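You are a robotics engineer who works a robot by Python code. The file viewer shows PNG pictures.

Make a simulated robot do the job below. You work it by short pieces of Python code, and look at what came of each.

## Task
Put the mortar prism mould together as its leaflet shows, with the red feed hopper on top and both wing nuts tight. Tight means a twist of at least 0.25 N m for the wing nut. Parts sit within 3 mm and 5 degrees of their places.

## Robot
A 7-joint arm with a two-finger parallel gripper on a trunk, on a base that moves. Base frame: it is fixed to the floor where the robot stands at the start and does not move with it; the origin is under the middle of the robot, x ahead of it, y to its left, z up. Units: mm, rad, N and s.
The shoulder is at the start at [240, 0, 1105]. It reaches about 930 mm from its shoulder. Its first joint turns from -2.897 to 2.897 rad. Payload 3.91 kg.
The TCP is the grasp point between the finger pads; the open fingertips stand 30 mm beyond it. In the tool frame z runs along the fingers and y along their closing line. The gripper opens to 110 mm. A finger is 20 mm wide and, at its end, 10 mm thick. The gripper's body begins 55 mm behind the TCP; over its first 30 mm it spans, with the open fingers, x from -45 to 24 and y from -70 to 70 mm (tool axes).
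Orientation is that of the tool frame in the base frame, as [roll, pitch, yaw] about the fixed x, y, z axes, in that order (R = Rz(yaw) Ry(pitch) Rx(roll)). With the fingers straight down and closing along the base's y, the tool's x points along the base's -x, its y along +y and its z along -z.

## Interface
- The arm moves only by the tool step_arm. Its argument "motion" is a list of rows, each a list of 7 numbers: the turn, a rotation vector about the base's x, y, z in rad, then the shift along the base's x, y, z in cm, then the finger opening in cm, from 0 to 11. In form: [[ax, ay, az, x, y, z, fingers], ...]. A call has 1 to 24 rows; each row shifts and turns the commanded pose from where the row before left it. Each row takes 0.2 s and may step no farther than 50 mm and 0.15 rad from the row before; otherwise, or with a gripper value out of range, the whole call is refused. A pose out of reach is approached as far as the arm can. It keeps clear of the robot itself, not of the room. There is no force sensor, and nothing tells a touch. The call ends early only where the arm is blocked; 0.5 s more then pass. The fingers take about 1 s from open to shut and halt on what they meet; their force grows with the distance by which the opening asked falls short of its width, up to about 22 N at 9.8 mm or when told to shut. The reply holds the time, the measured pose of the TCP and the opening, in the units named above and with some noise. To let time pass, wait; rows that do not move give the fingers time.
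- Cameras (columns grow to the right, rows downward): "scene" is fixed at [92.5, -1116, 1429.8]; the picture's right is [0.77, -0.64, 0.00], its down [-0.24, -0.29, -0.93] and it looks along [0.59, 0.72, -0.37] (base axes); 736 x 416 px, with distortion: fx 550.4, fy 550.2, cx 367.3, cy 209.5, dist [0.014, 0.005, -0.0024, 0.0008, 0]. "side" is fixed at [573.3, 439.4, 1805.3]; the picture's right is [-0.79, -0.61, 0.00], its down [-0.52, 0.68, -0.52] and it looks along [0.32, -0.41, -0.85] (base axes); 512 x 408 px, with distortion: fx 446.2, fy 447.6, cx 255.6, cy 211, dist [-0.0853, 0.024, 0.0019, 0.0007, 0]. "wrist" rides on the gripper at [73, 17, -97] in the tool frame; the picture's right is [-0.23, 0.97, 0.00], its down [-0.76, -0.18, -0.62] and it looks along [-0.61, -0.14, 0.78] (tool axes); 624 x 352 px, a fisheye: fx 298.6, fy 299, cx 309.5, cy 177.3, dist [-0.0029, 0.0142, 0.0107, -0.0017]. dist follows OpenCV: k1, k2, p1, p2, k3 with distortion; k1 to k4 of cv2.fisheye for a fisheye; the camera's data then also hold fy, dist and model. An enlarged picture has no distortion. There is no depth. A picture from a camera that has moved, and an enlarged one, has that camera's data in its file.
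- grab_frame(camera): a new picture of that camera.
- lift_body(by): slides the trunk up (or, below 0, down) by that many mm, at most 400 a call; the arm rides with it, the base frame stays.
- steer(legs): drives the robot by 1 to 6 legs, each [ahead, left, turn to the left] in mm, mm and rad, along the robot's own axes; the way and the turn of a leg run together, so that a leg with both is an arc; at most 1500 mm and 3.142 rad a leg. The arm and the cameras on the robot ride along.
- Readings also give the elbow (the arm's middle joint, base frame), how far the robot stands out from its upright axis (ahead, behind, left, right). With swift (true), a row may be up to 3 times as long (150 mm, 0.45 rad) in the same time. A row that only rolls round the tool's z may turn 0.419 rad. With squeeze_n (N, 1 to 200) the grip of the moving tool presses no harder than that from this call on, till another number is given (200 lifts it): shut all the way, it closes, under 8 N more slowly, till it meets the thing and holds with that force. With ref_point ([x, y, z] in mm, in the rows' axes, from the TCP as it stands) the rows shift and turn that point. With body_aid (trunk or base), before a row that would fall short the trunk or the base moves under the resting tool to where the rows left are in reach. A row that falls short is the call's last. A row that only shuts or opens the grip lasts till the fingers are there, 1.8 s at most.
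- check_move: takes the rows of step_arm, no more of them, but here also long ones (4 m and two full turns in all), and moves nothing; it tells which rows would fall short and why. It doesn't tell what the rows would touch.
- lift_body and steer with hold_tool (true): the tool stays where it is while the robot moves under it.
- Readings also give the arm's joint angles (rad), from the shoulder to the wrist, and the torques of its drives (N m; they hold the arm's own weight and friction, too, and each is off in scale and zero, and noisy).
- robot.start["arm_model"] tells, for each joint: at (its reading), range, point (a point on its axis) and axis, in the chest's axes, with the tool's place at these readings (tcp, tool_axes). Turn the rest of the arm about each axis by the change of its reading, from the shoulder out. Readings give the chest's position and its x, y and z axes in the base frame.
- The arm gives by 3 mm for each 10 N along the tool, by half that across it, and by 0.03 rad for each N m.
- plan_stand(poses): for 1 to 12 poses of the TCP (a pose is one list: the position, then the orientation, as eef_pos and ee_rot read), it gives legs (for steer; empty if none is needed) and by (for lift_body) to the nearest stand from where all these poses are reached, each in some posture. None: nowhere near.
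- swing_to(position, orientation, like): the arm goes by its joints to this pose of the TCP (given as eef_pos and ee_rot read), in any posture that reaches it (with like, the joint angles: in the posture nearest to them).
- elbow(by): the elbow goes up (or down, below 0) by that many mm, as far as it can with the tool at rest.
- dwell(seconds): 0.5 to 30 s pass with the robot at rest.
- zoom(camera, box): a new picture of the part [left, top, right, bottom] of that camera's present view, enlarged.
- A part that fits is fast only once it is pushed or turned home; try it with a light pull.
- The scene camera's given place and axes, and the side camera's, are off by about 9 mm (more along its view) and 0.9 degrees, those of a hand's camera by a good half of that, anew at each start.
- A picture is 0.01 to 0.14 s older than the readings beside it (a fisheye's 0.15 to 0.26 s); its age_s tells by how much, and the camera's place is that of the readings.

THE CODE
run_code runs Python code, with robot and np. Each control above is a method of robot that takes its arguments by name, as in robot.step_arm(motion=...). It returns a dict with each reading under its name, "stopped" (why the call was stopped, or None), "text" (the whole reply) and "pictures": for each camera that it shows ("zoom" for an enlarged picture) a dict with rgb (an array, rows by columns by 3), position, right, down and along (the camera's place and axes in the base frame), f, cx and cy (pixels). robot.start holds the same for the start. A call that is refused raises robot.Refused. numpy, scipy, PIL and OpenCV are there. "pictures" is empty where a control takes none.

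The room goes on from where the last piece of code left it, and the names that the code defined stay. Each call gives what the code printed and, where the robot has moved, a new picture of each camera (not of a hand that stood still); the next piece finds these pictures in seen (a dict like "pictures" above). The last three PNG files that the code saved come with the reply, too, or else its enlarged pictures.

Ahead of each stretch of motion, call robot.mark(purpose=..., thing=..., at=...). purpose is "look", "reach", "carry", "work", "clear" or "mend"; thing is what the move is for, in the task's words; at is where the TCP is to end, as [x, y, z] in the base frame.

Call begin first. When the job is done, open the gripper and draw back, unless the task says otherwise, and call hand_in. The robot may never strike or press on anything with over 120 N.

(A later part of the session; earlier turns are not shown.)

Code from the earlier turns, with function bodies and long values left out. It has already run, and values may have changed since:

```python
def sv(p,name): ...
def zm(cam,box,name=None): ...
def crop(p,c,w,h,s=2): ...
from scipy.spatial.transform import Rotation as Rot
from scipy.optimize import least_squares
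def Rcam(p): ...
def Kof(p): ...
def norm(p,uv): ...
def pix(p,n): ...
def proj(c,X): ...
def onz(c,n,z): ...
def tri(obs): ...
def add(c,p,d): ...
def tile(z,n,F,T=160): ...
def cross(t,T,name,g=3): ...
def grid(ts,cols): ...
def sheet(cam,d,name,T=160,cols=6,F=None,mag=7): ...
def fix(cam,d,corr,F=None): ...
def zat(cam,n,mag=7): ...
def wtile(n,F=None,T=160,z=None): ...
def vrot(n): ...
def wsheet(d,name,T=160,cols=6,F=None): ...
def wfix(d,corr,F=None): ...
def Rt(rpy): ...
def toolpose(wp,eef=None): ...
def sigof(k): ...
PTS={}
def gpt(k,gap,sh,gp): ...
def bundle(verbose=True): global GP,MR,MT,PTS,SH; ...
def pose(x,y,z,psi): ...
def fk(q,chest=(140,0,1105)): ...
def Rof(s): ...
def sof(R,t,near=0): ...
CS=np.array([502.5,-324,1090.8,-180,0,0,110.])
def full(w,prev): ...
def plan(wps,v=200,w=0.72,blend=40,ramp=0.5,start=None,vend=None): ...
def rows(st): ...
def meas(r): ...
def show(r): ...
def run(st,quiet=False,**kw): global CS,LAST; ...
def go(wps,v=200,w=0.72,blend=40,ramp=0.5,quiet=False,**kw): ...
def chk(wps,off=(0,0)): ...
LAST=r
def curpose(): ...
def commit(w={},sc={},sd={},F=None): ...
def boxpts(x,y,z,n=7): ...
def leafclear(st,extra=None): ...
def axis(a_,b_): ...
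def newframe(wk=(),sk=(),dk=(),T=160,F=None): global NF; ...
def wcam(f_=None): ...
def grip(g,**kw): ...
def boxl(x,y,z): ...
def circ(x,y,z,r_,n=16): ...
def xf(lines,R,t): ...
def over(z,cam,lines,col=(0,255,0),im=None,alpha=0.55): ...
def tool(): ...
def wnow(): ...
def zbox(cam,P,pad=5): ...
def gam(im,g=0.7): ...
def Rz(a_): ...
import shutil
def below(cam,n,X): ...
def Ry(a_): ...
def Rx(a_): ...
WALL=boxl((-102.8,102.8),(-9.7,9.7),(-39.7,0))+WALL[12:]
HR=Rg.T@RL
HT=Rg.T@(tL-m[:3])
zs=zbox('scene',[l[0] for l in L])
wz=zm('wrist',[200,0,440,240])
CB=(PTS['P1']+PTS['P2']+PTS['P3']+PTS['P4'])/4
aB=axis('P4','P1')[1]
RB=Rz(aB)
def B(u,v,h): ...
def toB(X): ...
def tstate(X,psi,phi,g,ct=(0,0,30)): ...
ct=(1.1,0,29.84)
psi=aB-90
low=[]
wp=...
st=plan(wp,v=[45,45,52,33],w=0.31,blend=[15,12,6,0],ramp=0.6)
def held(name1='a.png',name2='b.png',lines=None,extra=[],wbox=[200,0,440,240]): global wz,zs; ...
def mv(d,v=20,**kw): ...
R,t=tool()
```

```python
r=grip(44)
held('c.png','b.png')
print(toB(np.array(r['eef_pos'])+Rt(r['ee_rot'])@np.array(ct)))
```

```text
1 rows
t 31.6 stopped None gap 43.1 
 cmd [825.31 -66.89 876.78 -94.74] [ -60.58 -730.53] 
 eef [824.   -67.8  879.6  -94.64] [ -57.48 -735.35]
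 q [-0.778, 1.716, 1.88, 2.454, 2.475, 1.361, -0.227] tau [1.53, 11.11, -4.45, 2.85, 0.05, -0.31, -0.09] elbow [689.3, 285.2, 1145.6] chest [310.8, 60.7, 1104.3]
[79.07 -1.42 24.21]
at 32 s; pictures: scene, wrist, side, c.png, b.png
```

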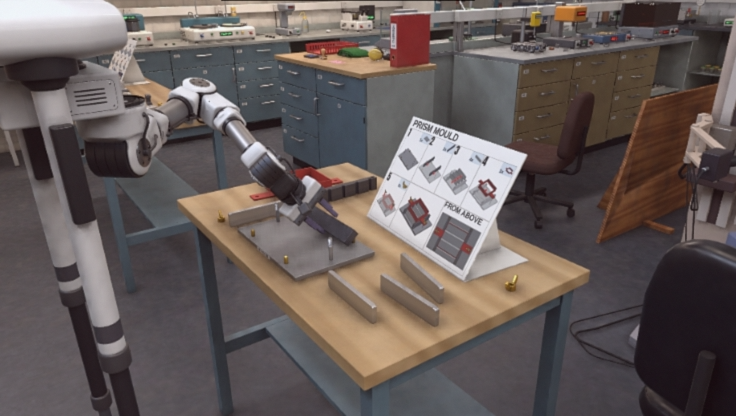

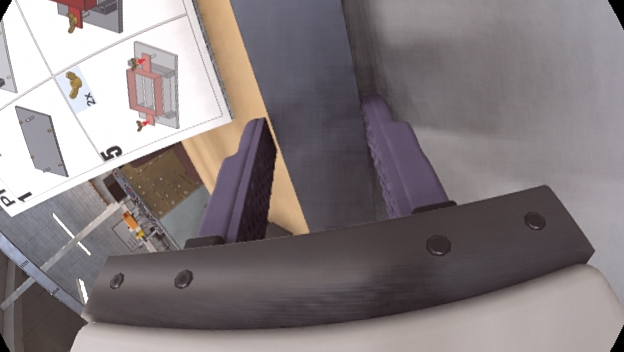

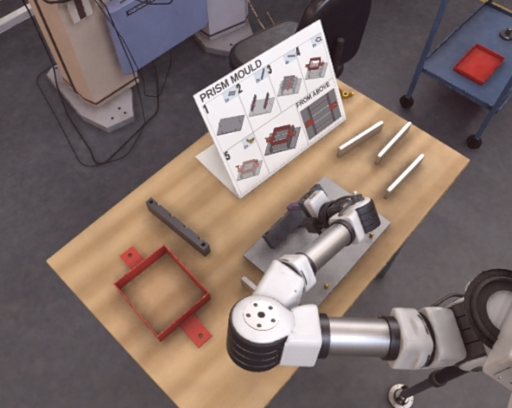

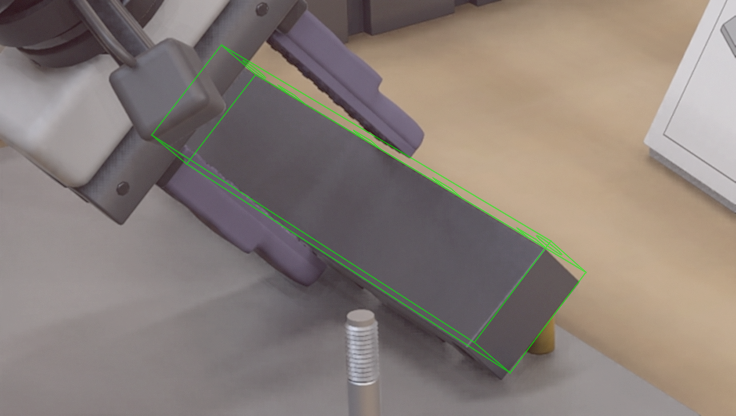

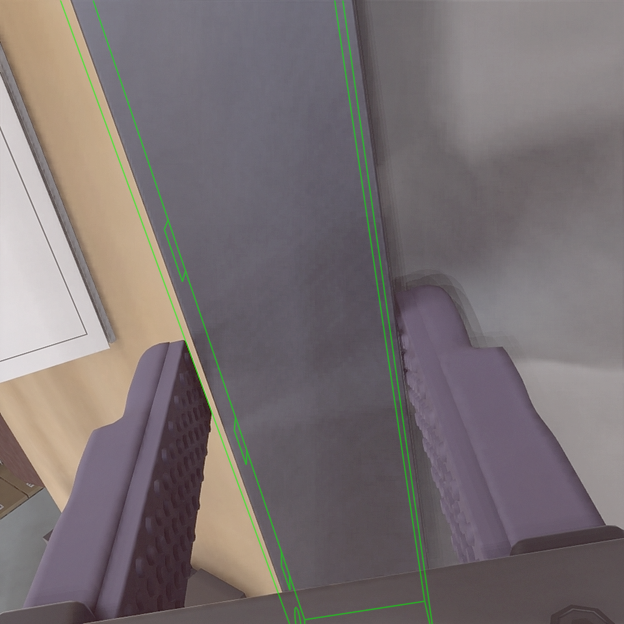

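```python
wp=[]
for phi in (41,36,30,22,14,7,0):
    b_=np.deg2rad(42-phi); ph=np.deg2rad(phi); supp=19.85*np.cos(b_)+9.7*np.sin(b_)
    dd=min(13,(19.3-(supp+11.2)*np.sin(ph))/np.cos(ph)); yc=24.25-supp-1.2
    wp.append(tstate(B(78.5,0,20.6),psi,phi,48.5,(0,yc,30-dd))); print(phi,round(yc,1),round(dd,1))
st=plan(wp,v=[8,30,40,40,40,40,40],w=0.3,blend=3,ramp=0.4); st[1,6]=44; st[2:,6]=48.5
r=run(st)
def leanpose(up,th):
    R=RB@Ry(-th)@np.array([[0,1,0],[0,0,1],[1,0,0.]]).T
    return R,B(up,0,0)-R@np.array([0,-9.7,-39.7])
def look(L,name1='a.png',name2='b.png',wbox=[200,0,440,240],pad=5):
    global zs,wz
    zs=zbox('scene',[l[0] for l in L],pad); sv(over(zs,'scene',L,im=gam(zs['rgb'])),name1)
    if name2: wz=zm('wrist',wbox); sv(over(wz,wnow(),L,im=gam(wz['rgb'])),name2)
look(xf(WALL,*leanpose(69.7,42)))
print(toB(r['eef_pos']))
```

```text
41 3.0 -1.6
36 2.3 0.6
30 1.6 3.4
22 1.1 7.4
14 1.0 11.6
7 1.2 13
0 1.8 13
15 rows
t 35.6 stopped None gap 48.1 
 cmd [845.27 -69.15 870.9  -94.74] [0. 0.] 
 eef [843.2  -69.1  872.5  -94.71] [2.04 0.43]
 q [-0.684, 1.703, 1.728, 1.979, 1.508, 1.375, 0.375] tau [1.19, 15.17, -6.92, 0.28, -0.09, -0.28, 0.03] elbow [709.9, 259.8, 1145.3] chest [310.9, 60.7, 1104.2]
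[78.24 -0.12 39.2 ]
at 36 s; pictures: scene, wrist, side, a.png, b.png
```

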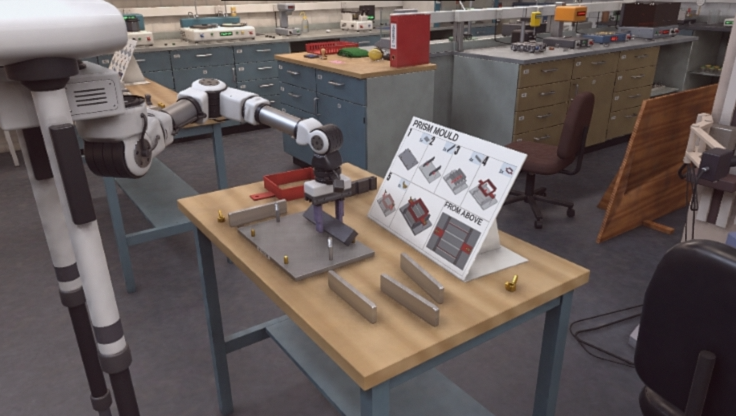

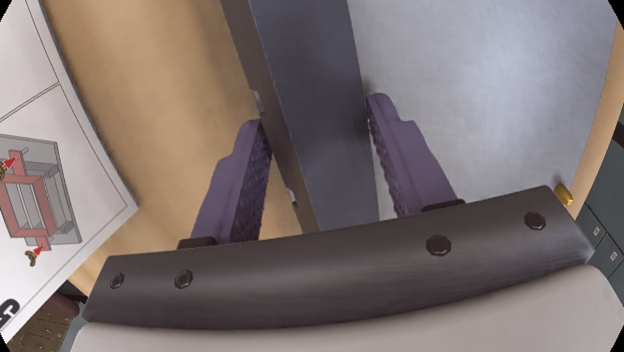

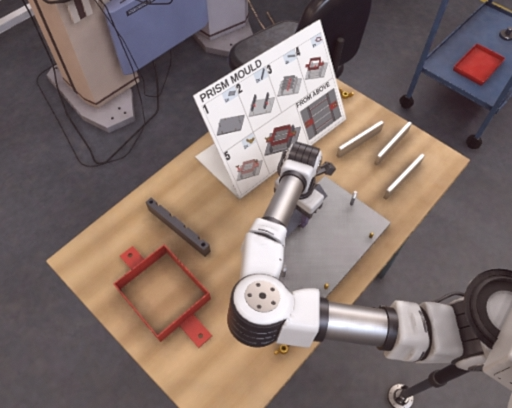

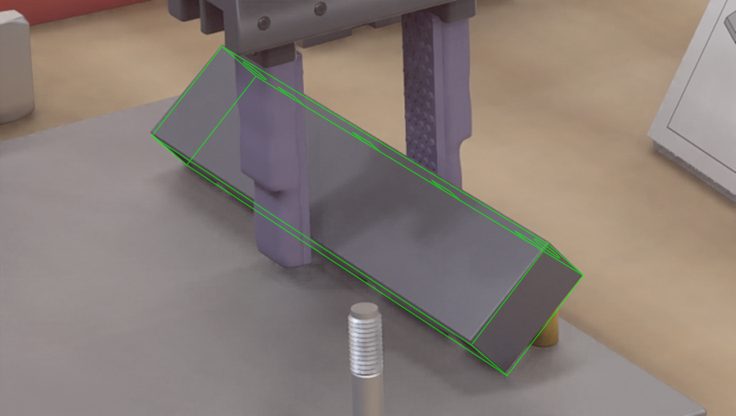

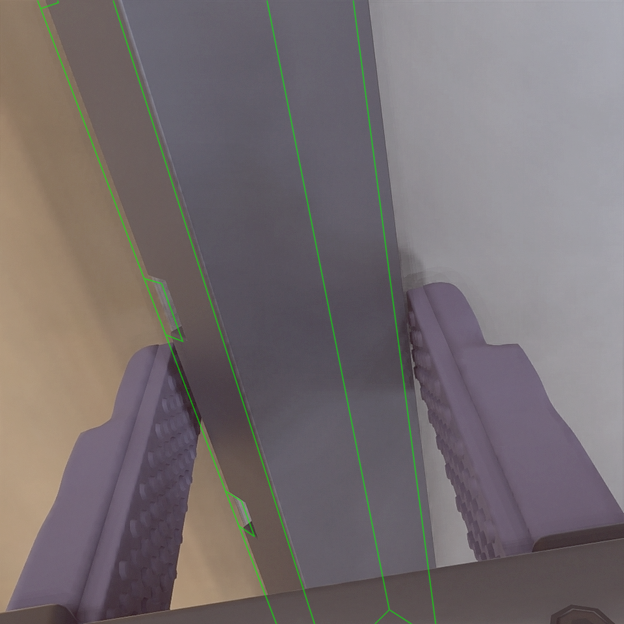

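```python
c0=CS.copy(); wp=[]
for th_ in (42,48,55,62,69):
    U=69.7+39.7*np.cos(np.deg2rad(th_)); dz=1.25*39.7*(np.sin(np.deg2rad(th_))-np.sin(np.deg2rad(42)))
    s=c0.copy(); s[:3]+=RB@np.array([U-102.3,0,dz]); wp.append(s)
r=go(wp,v=14,blend=2,ramp=0.3)
look(xf(WALL,*leanpose(69.7,90)))
print(toB(r['eef_pos']))
```

```text
10 rows
t 37.7 stopped None gap 48.1 
 cmd [826.96 -67.63 884.02 -94.74] [0. 0.] 
 eef [826.1  -66.6  884.3  -94.71] [2.04 0.43]
 q [-0.71, 1.726, 1.705, 2.042, 1.491, 1.386, 0.339] tau [1.28, 14.5, -7.11, 0.36, -0.13, -0.26, -0.01] elbow [703.3, 264.4, 1152.9] chest [310.8, 60.7, 1104.2]
[60.99  0.95 51.  ]
at 38 s; pictures: scene, wrist, side, a.png, b.png
```

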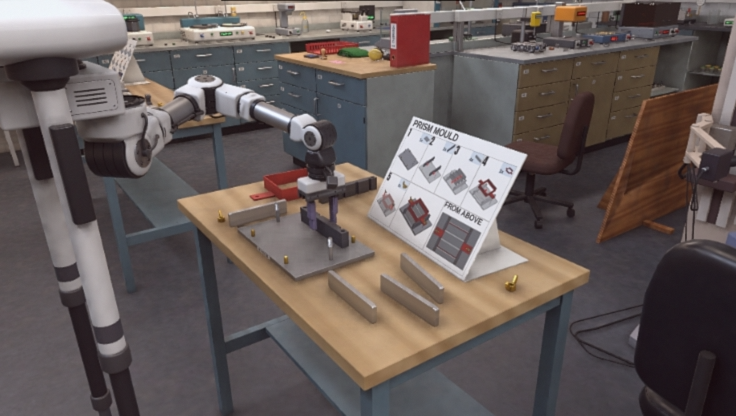

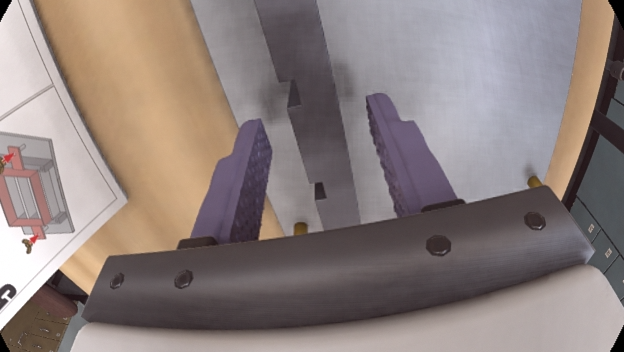

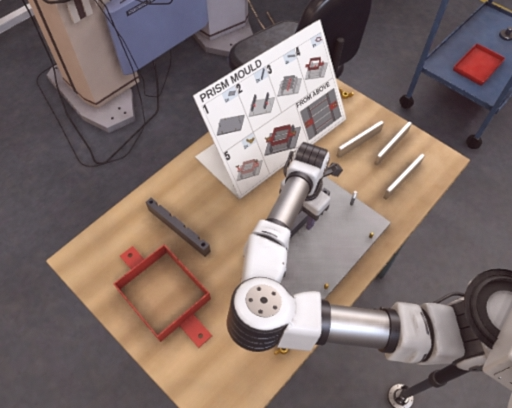

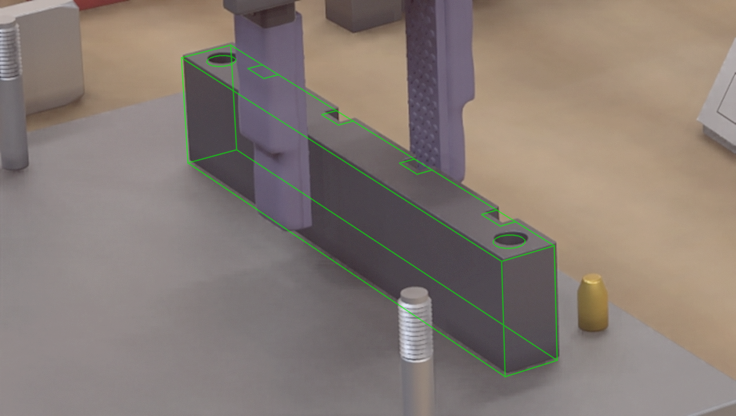

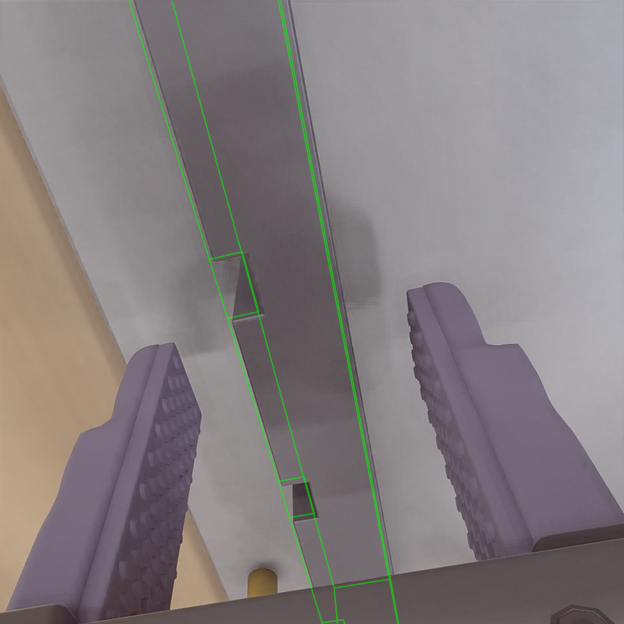

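```python
def goto(X,psi=None,g=None,off=None,**kw):
    """move so that the measured pose lands on X, using the present measured-commanded offset"""
    m=meas(LAST); o=(m[:4]-CS[:4]) if off is None else np.array(off)
    s=CS.copy(); s[:3]=np.array(X)-o[:3]
    if psi is not None: s[3]=psi-o[3]
    if g is not None: s[6]=g
    return go([s],**kw)
robot.mark(purpose='reach',thing='first side wall',at=[float(x) for x in B(59.6,0.3,37)])
r=goto(B(59.6,0.3,37),psi,g=30,off=(-1.2,0.6,0.6,0.03),v=40)
r=grip(0)
m=meas(r); Rg=Rof(m); Rw,tw=leanpose(69.3,90); tw=tw+RB@[0,0.4,0.2]; HR=Rg.T@Rw; HT=Rg.T@(tw-m[:3]); print(HT); HT[1]=0
OBST=np.array([[u,v,17.5] for u in(-92,92) for v in(-90.3,90.3)]+[[0,135,55.5],[0,-135,55.5]])
def wallclear(st,hl=102.8,hw=9.7,obst=OBST):
    out=[]
    for s in st:
        R=Rof(s)@HR; t=s[:3]+Rof(s)@HT; d=[]
        for o in obst:
            q=(B(*o)-t)@R; dx=max(abs(q[0])-hl,0);dy=max(abs(q[1])-hw,0); d.append(max(np.hypot(dx,dy)-5,-39.7-q[2]))
        out.append(min(d))
    return np.array(out)
def S(u,v,h,psi,g=None):
    return np.r_[B(u,v,h),psi,0,0,CS[6] if g is None else g]
st=plan([S(58,0,42,psi+1),S(12,-3,42,psi+28),S(0,-12,42,psi+62),S(0,-45,44,psi+88),S(0,-62,59,psi+90),S(0,-90.3,59,psi+90)],v=[25,55,55,55,45,45],w=0.36,blend=[3,15,12,12,8,0],ramp=0.6)
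print(len(st),wallclear(st))
```

```text
4 rows
t 39.0 stopped None gap 30.3 
 cmd [825.86 -67.74 869.7  -94.77] [0. 0.] 
 eef [825.1 -66.9 868.6 -94.6] [1.2 2.5]
 q [-0.705, 1.709, 1.733, 2.042, 1.518, 1.367, 0.332] tau [0.97, 14.19, -6.98, 0.69, -0.06, -0.38, 0.03] elbow [703.1, 267.6, 1146.7] chest [310.9, 60.6, 1104.2]
1 rows
t 39.8 stopped None gap 20.2 
 cmd [825.86 -67.74 869.7  -94.77] [0. 0.] 
 eef [825.5  -66.8  868.7  -94.71] [3.04 0.34]
 q [-0.707, 1.709, 1.733, 2.044, 1.52, 1.367, 0.332] tau [1.48, 14.27, -6.77, 1.22, -0.39, -0.22, -0.04] elbow [705.9, 265.1, 1148.1] chest [310.9, 60.6, 1104.2]
[ 0.29  0.81 -4.5 ]
32 [16.35 16.69 17.16 17.96 18.29 18.42 18.26 17.8  16.74 14.71 12.42 10.59 10.03 10.85 11.3  11.15 10.8  11.91 14.11 16.7  19.04 21.03 23.22 24.74
 24.41 20.61 14.87  7.04  6.02  6.02  6.02  6.02]
at 40 s; pictures: scene, wrist, side
```

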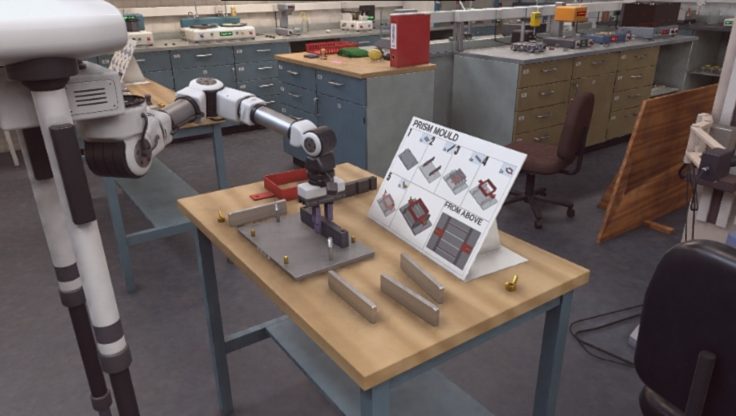

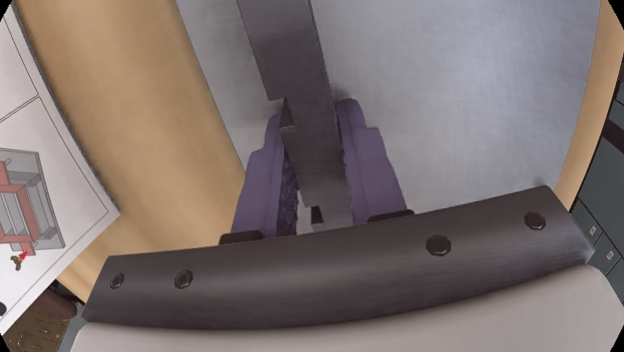

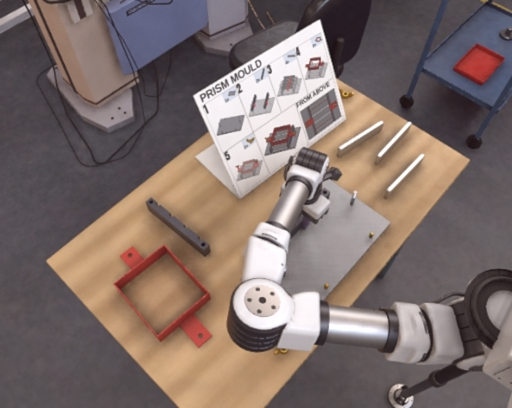

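```python
robot.mark(purpose='carry',thing='first side wall',at=[float(x) for x in B(0,-90.3,35.3)])
st=plan([S(58,0,42,psi+1),S(12,-3,42,psi+28),S(0,-12,42,psi+62),S(0,-55,44,psi+90)],v=[25,58,58,58],w=0.39,blend=[3,15,12,0],ramp=0.4)
print(len(st),wallclear(st).min())
r=run(st)
held()
```

```text
24 10.130613544196207
23 rows
t 45.6 stopped None gap 20.2 
 cmd [ 760.69 -117.32  877.3    -4.74] [0. 0.] 
 eef [ 760.7  -116.2   876.     -4.76] [-1.42  2.13]
 q [-0.609, 1.745, 1.733, 2.19, 1.52, 1.337, -1.475] tau [1.27, 15.62, -10.36, 0.3, -0.07, -0.29, 0.01] elbow [722.4, 232.9, 1161.7] chest [310.2, 60.5, 1106.3]
at 46 s; pictures: scene, wrist, side, a.png, b.png
```

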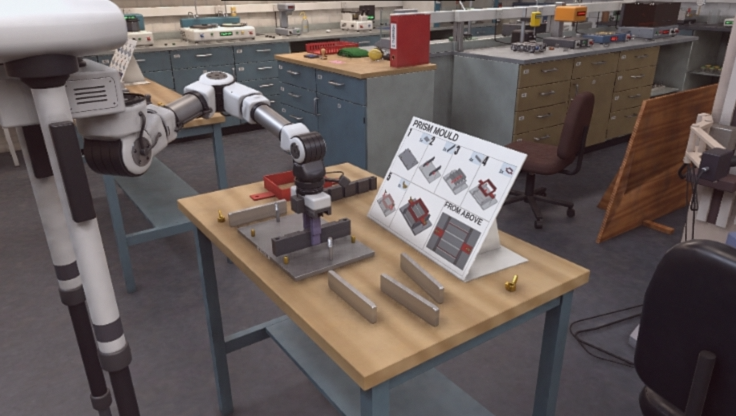

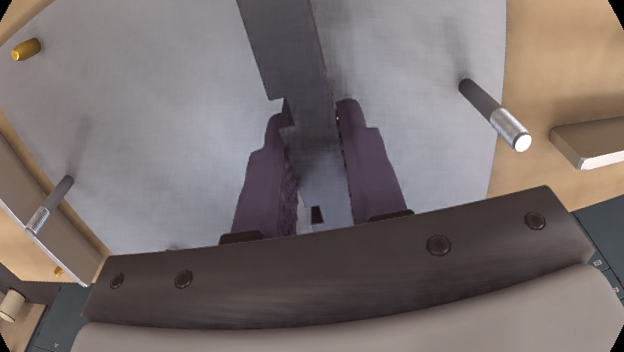

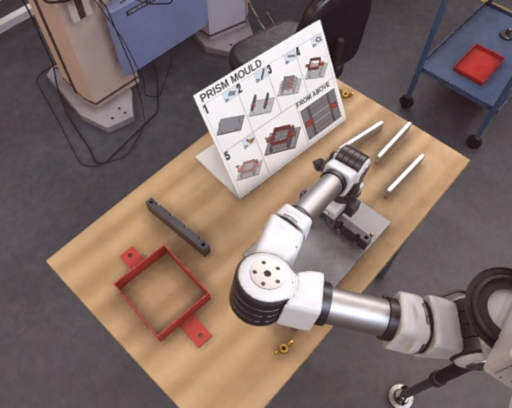

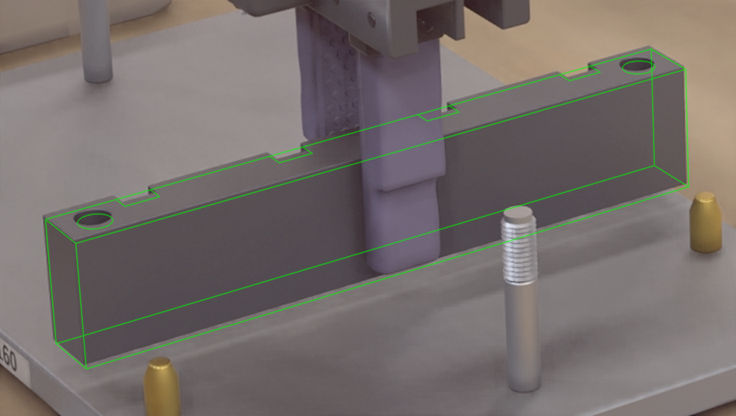

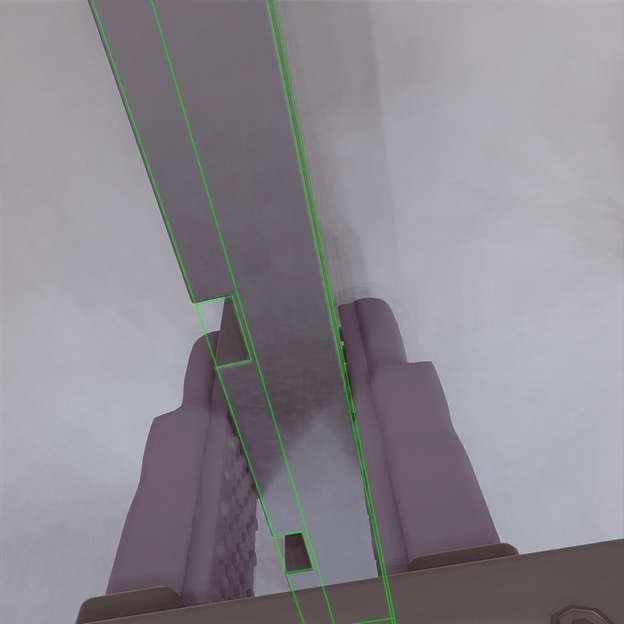

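```python
st=plan([S(0,-62,58.5,psi+90),S(0.5,-91.0,58.5,psi+90)],v=[45,45],blend=[8,0],ramp=0.4)
print(wallclear(st).min())
r=run(st)
newframe(['S1','S2','P2','P3'],[],[],T=240)
shutil.copy('a.png','c.png')
R,t=tool(); L=xf(WALL,R@HR,t+R@HT); print(toB(np.array([t+R@(HT+HR@np.array([x,0,-39.7])) for x in(-91.96,91.96)])),toB(PTS['P1']),toB(PTS['P4']))
zs=zbox('scene',[l[0] for l in L]+[PTS['P1']-[0,0,17],PTS['P4']-[0,0,17]]); sv(over(zs,'scene',L,im=gam(zs['rgb'])),'a.png')
```

```text
5.512830733274157
7 rows
t 47.3 stopped None gap 20.2 
 cmd [ 758.22 -153.24  891.8    -4.74] [0. 0.] 
 eef [ 756.6  -152.7   891.8    -4.76] [0.76 1.94]
 q [-0.506, 1.759, 1.703, 2.142, 1.48, 1.358, -1.529] tau [1.44, 16.05, -10.43, 0.02, 0.05, -0.4, -0.05] elbow [739.2, 202.3, 1168.9] chest [310.2, 60.5, 1106.3]
[[ 91.14 -90.62  23.39]
 [-92.78 -90.48  23.21]] [ 91.96 -90.27  17.22] [-91.95 -90.27  17.2 ]
at 47 s; pictures: scene, wrist, side, c.png, a.png
```

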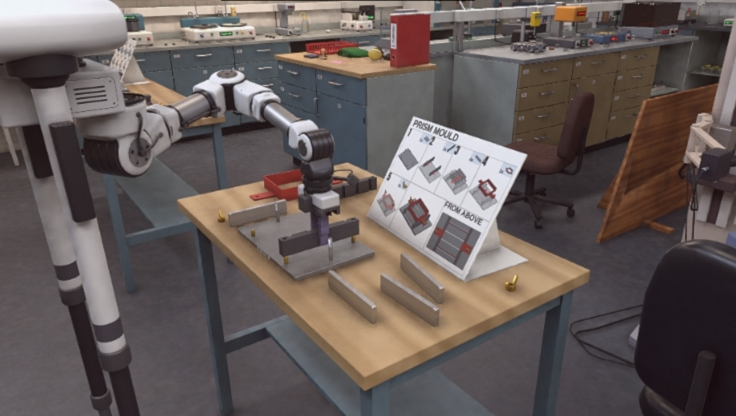

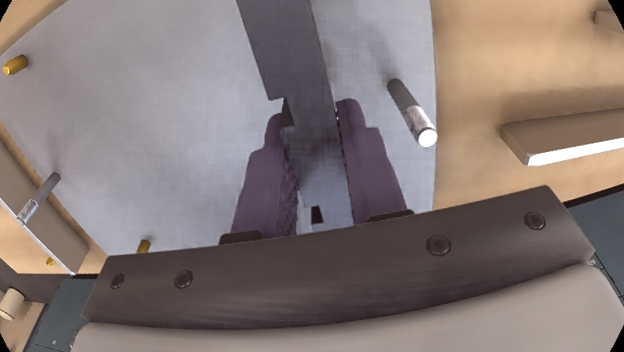

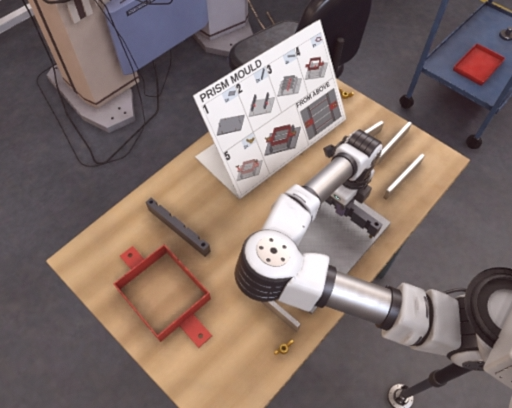

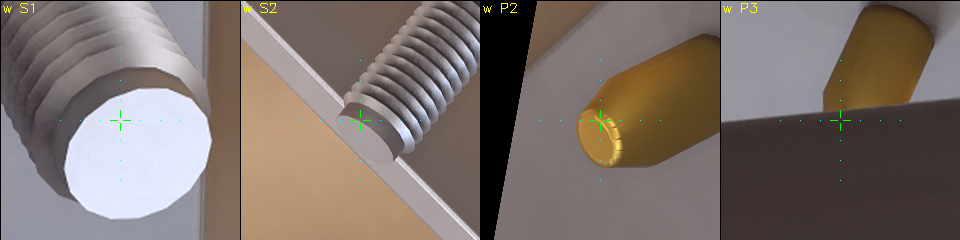

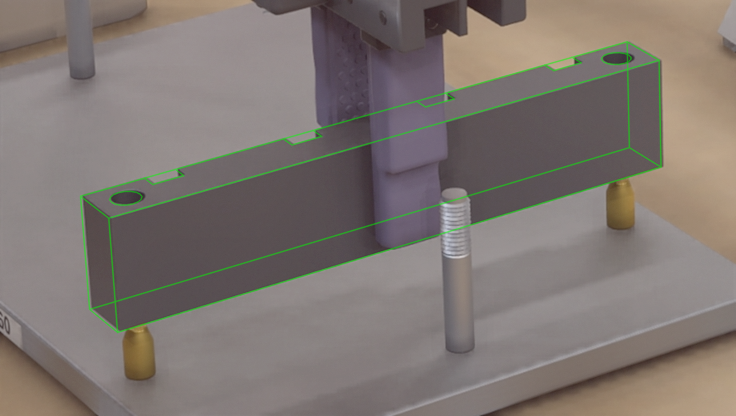

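```python
def solvepose(obs,st_=1.0,sr_=1.2,sc={}):
    """obs: name-> normalised wrist point of known PTS; sc: list of (cam, n, point in tool frame)"""
    R0,t0=tool()
    def res(x):
        R=Rot.from_rotvec(x[:3]/1000).as_matrix()@R0;t=t0+x[3:]; r=[x[:3]/sr_,x[3:]/st_]
        for k,n in obs.items():
            q=(PTS[k]-(t+R@MT))@(R@MR); D=np.linalg.norm(q); d=np.r_[n,1]; r.append((q/D-d/np.linalg.norm(d))*D/(0.1+D*0.0007))
        for c_,n,Xt in sc: r.append((proj(c_,t+R@Xt)-n)*1400/0.3)
        return np.concatenate(r)
    s=least_squares(res,np.zeros(6)); x=s.x; print('pose corr',x,'cost',round(s.cost,1))
    return Rot.from_rotvec(x[:3]/1000).as_matrix()@R0,t0+x[3:]
def wsolve(corr,F=None,**kw):
    d={k:NF['wrist'][k] for k in corr}; wfix(d,corr,F); return solvepose(d,**kw)
R,t=wsolve(dict(S1=(18,34),S2=(7,19),P2=(-3,19)))
print(toB(np.array([t+R@(HT+HR@np.array([x,0,-39.7])) for x in(-91.96,91.96)])))
L=xf(WALL,R@HR,t+R@HT)
def ends(L,pts,name='a.png',cam='scene',mag=14):
    ims=[]
    for X in pts:
        z=zat(cam,proj(cam,X),mag); ims.append(over(z,cam,L,im=gam(z['rgb'])))
    sv(np.vstack(ims),name)
ends(L,[PTS['P4']+[0,0,20],PTS['P1']+[0,0,20]],mag=12)
ends(L,[PTS['P4']+[0,0,20]],'b.png','side',10)
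f_=fk(LAST['joint angles'],LAST['chest position']); print(sof(f_[1],f_[0],0)*[1,1,1,1,1000,1000],t,curpose()[1])
```

```text
pose corr [-0.29  0.45 -0.98  1.48  0.37 -1.33] cost 3.5
[[ 92.58 -90.23  22.02]
 [-91.34 -89.91  21.92]]
[ 756.79 -152.32  891.53   -4.86   -0.99    1.34] [ 758.08 -152.33  890.47] [ 757.39 -151.6   891.15]
at 47 s; pictures: a.png, b.png
```

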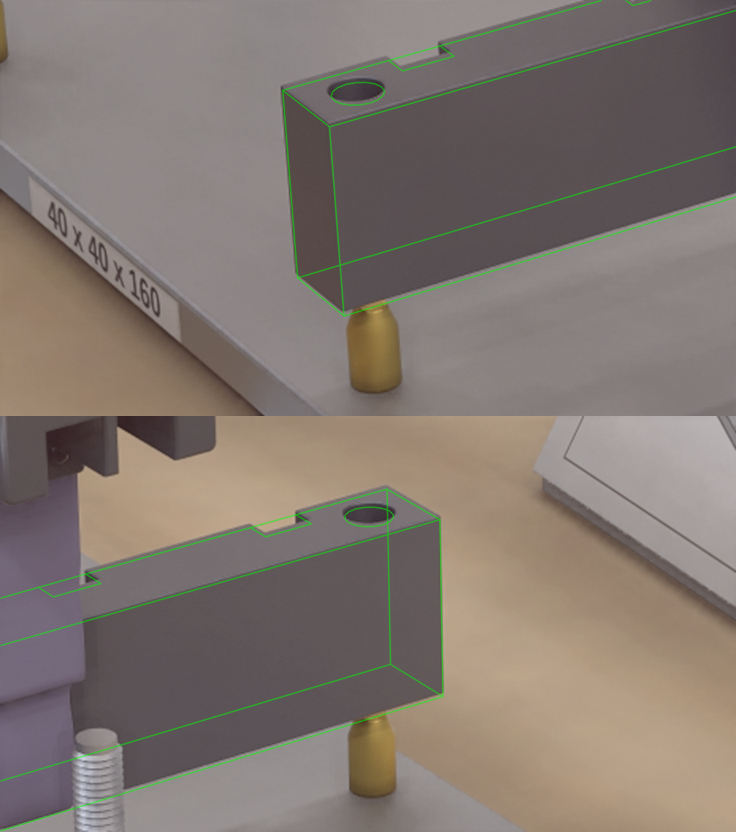

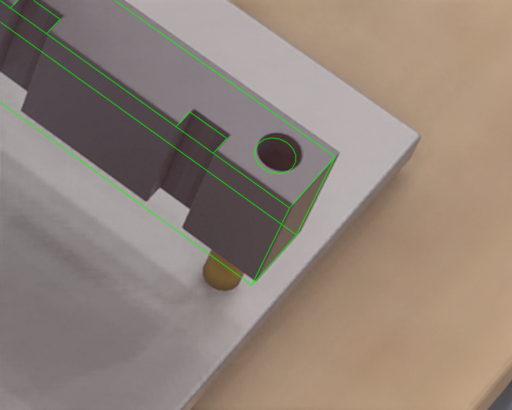

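```python
s1=CS.copy(); s1[:3]+=RB@np.array([-0.4,-0.2,-8]); s2=s1.copy(); s2[2]=CS[2]-25
r=go([s1,s2],v=[20,20],blend=2,ramp=0.3)
print(toB(r['eef_pos']))
RW1,tW1=RB@Rz(180),B(0,-90.27,39.9)
ends(xf(WALL,RW1,tW1),[PTS['P4'],PTS['P1']],mag=12)
R,t=tool(); wz=zm('wrist',[200,0,440,240]); sv(over(wz,wnow(),xf(WALL,R@HR,t+R@HT),im=gam(wz['rgb'])),'b.png')
```

```text
8 rows
t 49.2 stopped None gap 20.2 
 cmd [ 757.8  -153.41  866.8    -4.74] [0. 0.] 
 eef [ 756.9  -152.4   869.7    -4.76] [0.76 1.94]
 q [-0.494, 1.731, 1.754, 2.138, 1.529, 1.33, -1.538] tau [1.39, 14.7, -8.13, 0.5, 0.12, -0.59, 0.02] elbow [739.9, 199.9, 1159.1] chest [309.9, 60.7, 1106.5]
[ -0.88 -90.27  36.4 ]
at 49 s; pictures: scene, wrist, side, a.png, b.png
```

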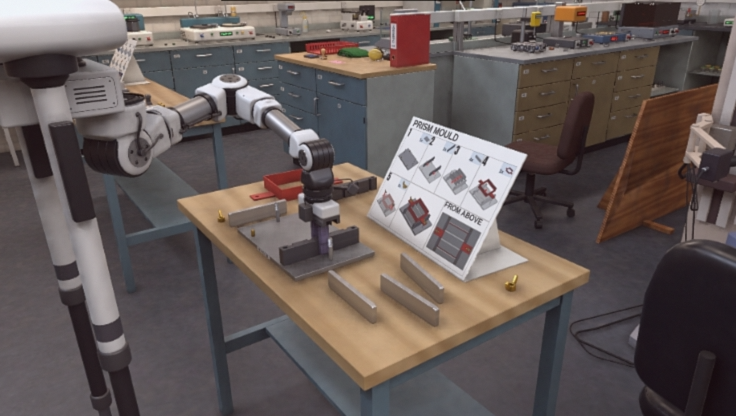

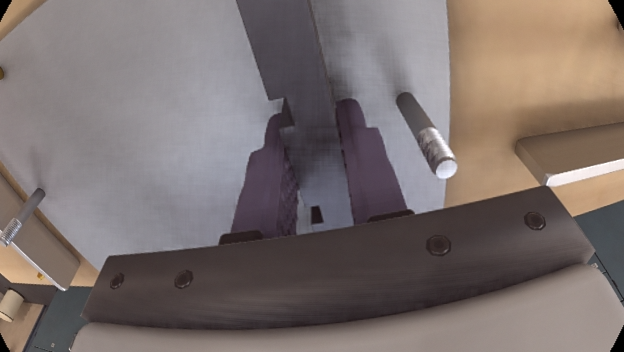

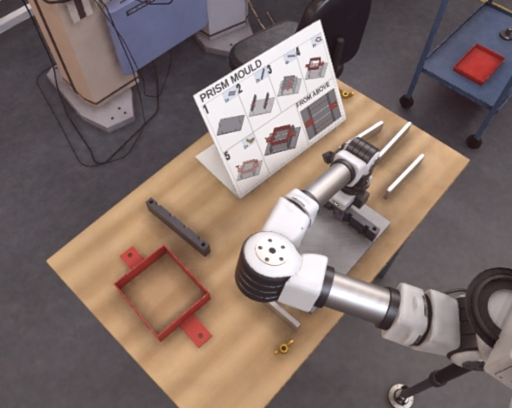

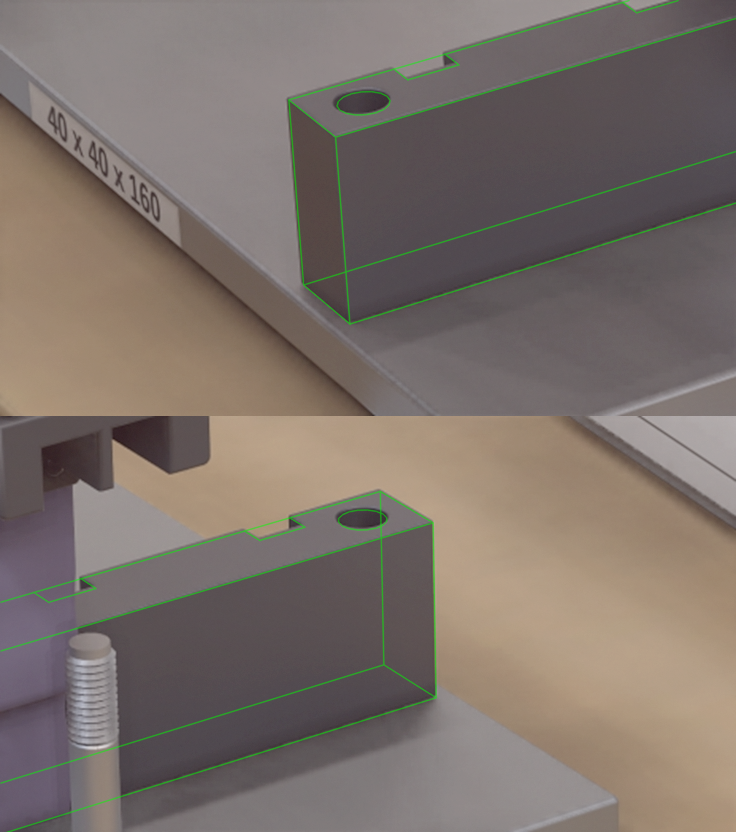

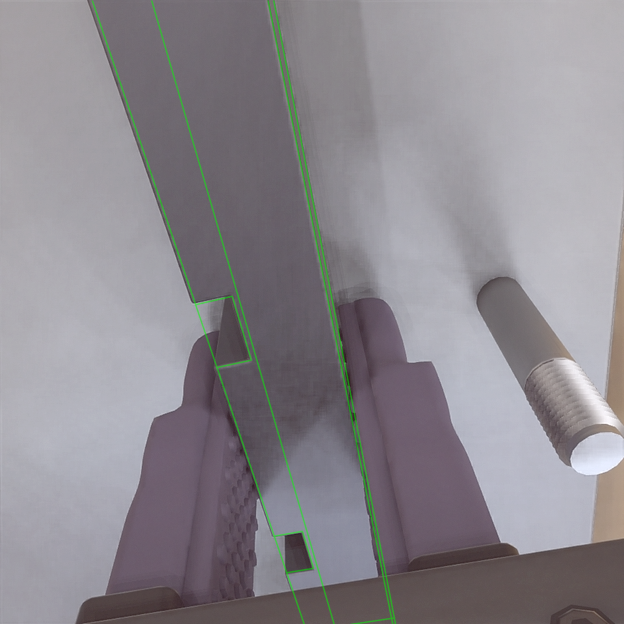

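```python
r=mv([0,0,-2.5],v=15,ramp=0.2,quiet=True); print(r['eef_pos'],r['joint torques'])
robot.mark(purpose='clear',thing='first side wall',at=[758,-153,925])
r=grip(32,quiet=True)
cW2,aW2=axis('W2n','W2f'); print(cW2,aW2)
robot.mark(purpose='reach',thing='second side wall',at=[float(cW2[0]),float(cW2[1]),855])
st=plan([dict(z=928),(cW2[0]-60,cW2[1]-25,928,aW2),(cW2[0]+0.5,cW2[1]-0.8,920,aW2),dict(z=900)],v=[120,220,150,80],blend=[18,60,12,0])
st[8:,6]=38
print(leafclear(st))
r=run(st)
newframe(['W2n','W2f','Hf','H1','LBL'],['gs1'],[],T=240)
shutil.copy('a.png','c.png')
look(xf(WALL,Rz(aW2),cW2))
```

```text
[756.9, -152.4, 869.7] [2.01, 13.01, -5.8, 0.21, 0.11, -0.4, -0.04]
[1060.47  130.06  859.  ] -2.6805461514282816
(np.float64(65.5), array([934.13,  34.4 , 928.  ,  -3.24]))
17 rows
t 55.2 stopped None gap 38.0 
 cmd [1060.97  129.26  900.     -2.68] [0. 0.] 
 eef [1059.8   130.4   898.9    -2.86] [-1.39  4.07]
 q [-0.641, 1.655, 1.716, 1.08, 1.426, 1.487, -0.375] tau [1.01, 21.23, -6.12, 0.19, 0.02, -0.4, -0.04] elbow [718.2, 247.6, 1129.4] chest [308.5, 60.1, 1106.1]
out W2f
at 55 s; pictures: scene, wrist, side, c.png, a.png, b.png
```

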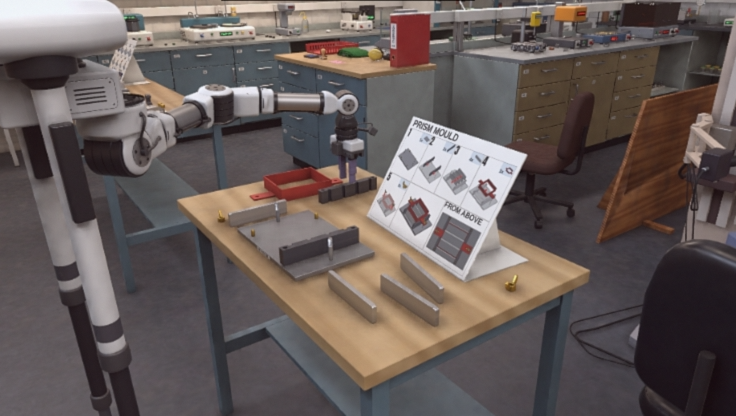

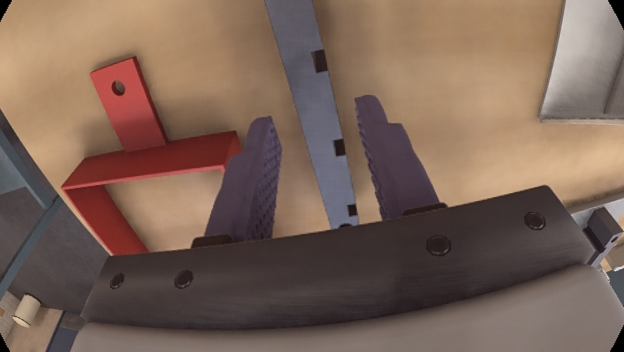

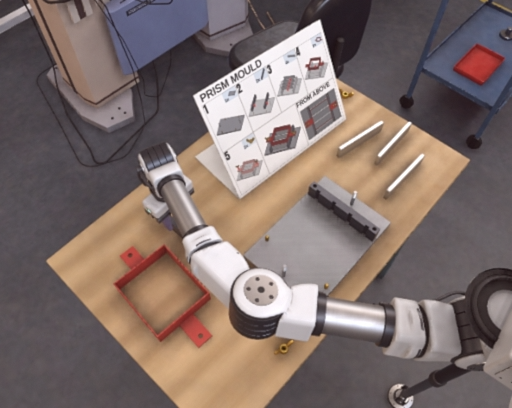

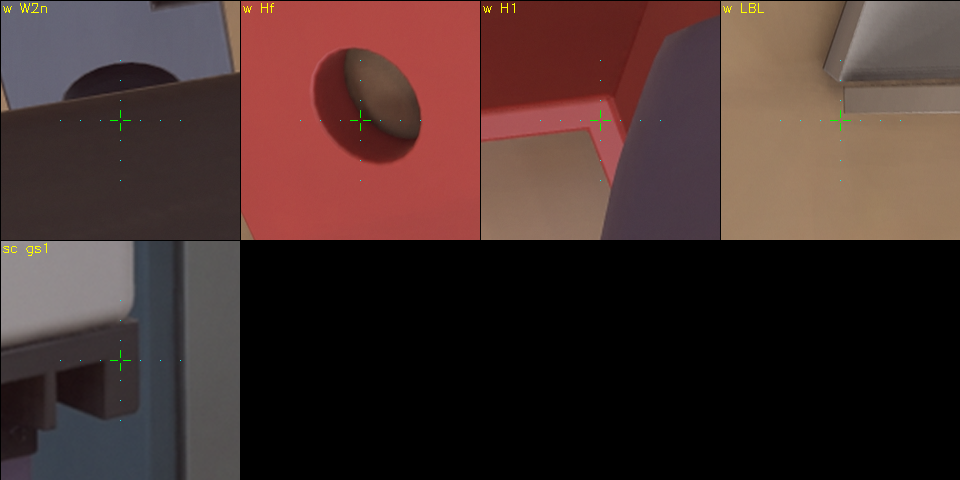

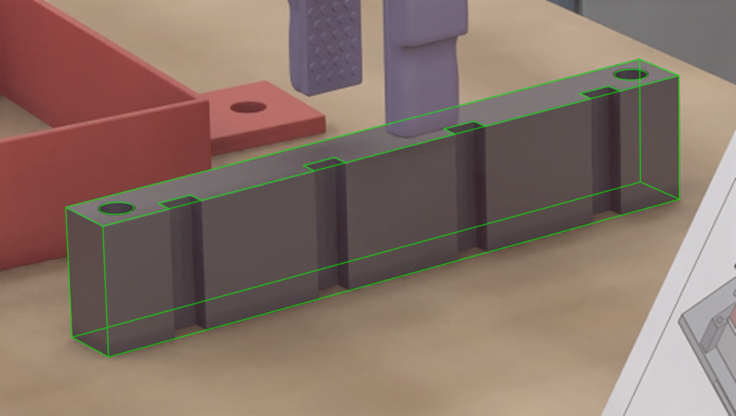

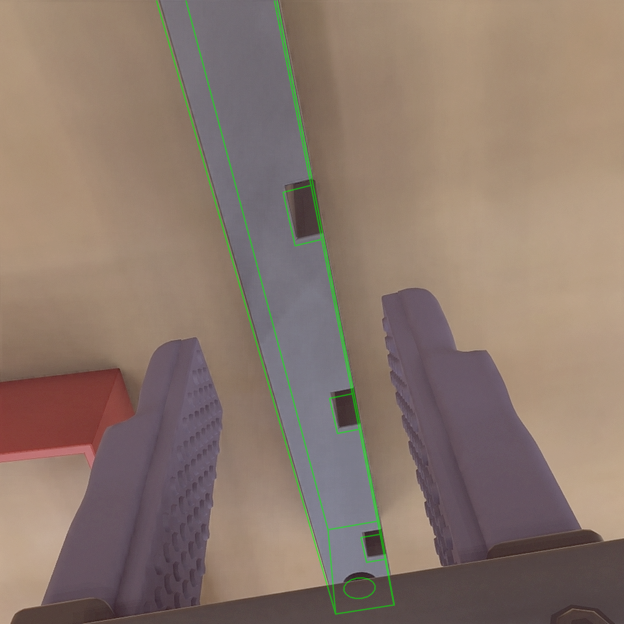

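```python
s=CS.copy(); s[:4]+=[1.6,-0.7,-44,0.18]; s[6]=32
st=plan([s],v=90); st[1:,6]=32
r=run(st); r=grip(0)
m=meas(r); Rg=Rof(m); HR=Rg.T@Rz(aW2); HT=Rg.T@(cW2-m[:3]); print(HT); HT[1]=0; HT[0]+=1
robot.mark(purpose='carry',thing='second side wall',at=[float(x) for x in B(0,90.3,35.3)])
r=go([dict(z=CS[2]+8)],v=30)
held()
```

```text
5 rows
t 56.7 stopped None gap 32.0 
 cmd [1062.57  128.56  856.     -2.5 ] [0. 0.] 
 eef [1062.2   129.7   856.2    -2.41] [-1.38  5.06]
 q [-0.625, 1.597, 1.751, 1.056, 1.457, 1.431, -0.377] tau [1.03, 21.3, -5.96, 0.17, 0.01, -0.41, -0.03] elbow [721.9, 242.4, 1110.9] chest [308.6, 60.0, 1106.1]
1 rows
t 57.4 stopped None gap 19.8 
 cmd [1062.57  128.56  856.     -2.5 ] [0. 0.] 
 eef [1062.1   129.9   856.2    -2.64] [1.73 2.92]
 q [-0.627, 1.597, 1.751, 1.056, 1.457, 1.431, -0.375] tau [1.67, 21.3, -6.31, 0.23, -0.2, -0.4, -0.09] elbow [721.9, 242.4, 1110.9] chest [308.6, 60.1, 1106.1]
[-1.65 -0.09 -2.79]
3 rows
t 58.5 stopped None gap 19.8 
 cmd [1062.57  128.56  864.     -2.5 ] [0. 0.] 
 eef [1062.8   128.4   861.5    -2.41] [-3.25  8.14]
 q [-0.625, 1.602, 1.747, 1.054, 1.454, 1.438, -0.377] tau [1.5, 28.24, -9.7, -0.65, -0.03, -0.28, 0.01] elbow [720.3, 242.3, 1111.8] chest [311.3, 59.6, 1106.3]
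at 58 s; pictures: scene, wrist, side, a.png, b.png
```

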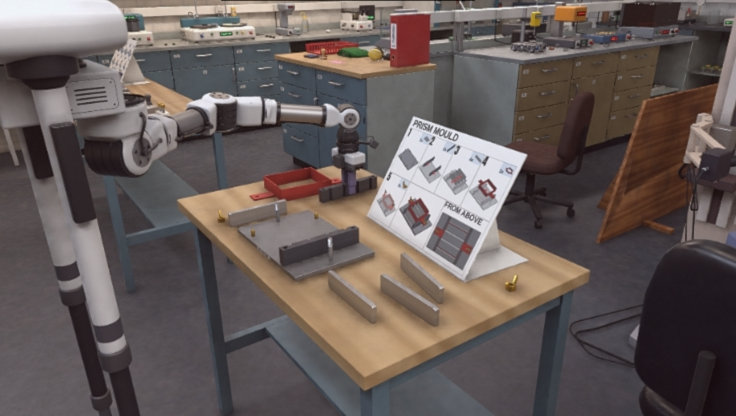

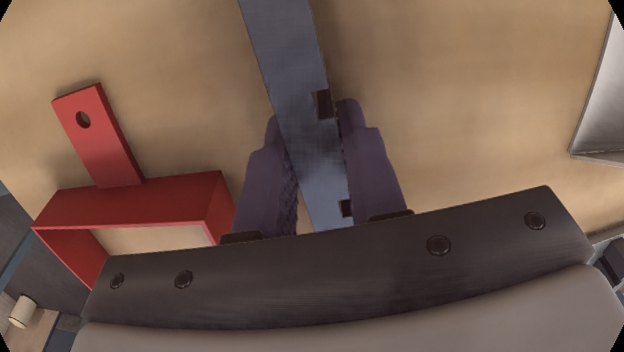

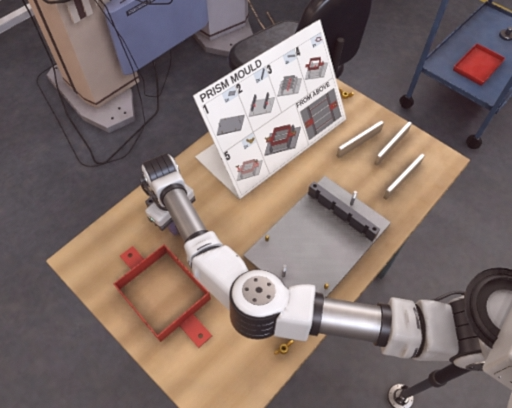

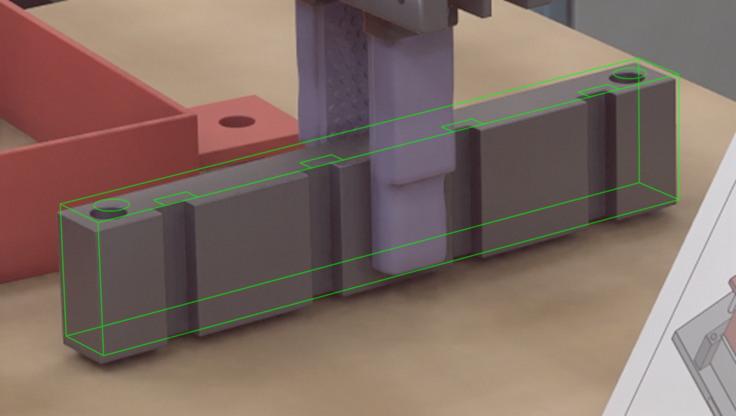

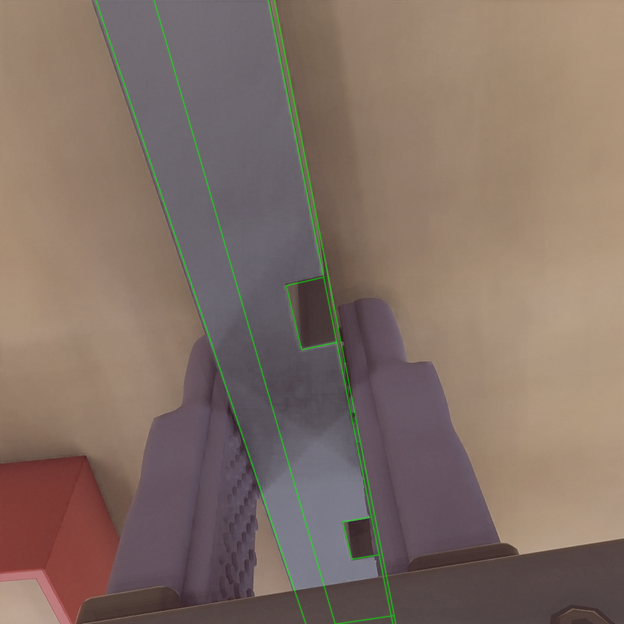

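```python
st=plan([(1020,105,888,-3.2),np.r_[B(130,92,62),aB,0,0,0],S(0.5,89.6,60.5,aB)],v=[70,90,85],blend=[30,50,0],ramp=0.6)
print(len(st),wallclear(st).min(),leafclear(st,boxpts((-103,103),(-10,10),(-3,37))))
r=run(st)
newframe(['S1','S2','P2','P3','Q4f','Q4n','N1'],[],[],T=240)
shutil.copy('a.png','c.png'); held()
```

```text
24 5.8147146404276455 (np.float64(47.8), array([896.06,  25.56, 894.61,  -4.63]))
23 rows
t 63.4 stopped None gap 19.8 
 cmd [773.14  26.74 893.8   -4.74] [0. 0.] 
 eef [771.8   27.9  892.3   -4.58] [2.66 0.79]
 q [-1.038, 1.768, 1.674, 2.285, 1.487, 1.367, -1.145] tau [1.07, 13.81, -9.71, -0.17, -0.08, -0.33, 0.06] elbow [619.6, 345.6, 1171.1] chest [309.3, 60.1, 1103.3]
out S1
out P2
at 63 s; pictures: scene, wrist, side, c.png, a.png, b.png
```

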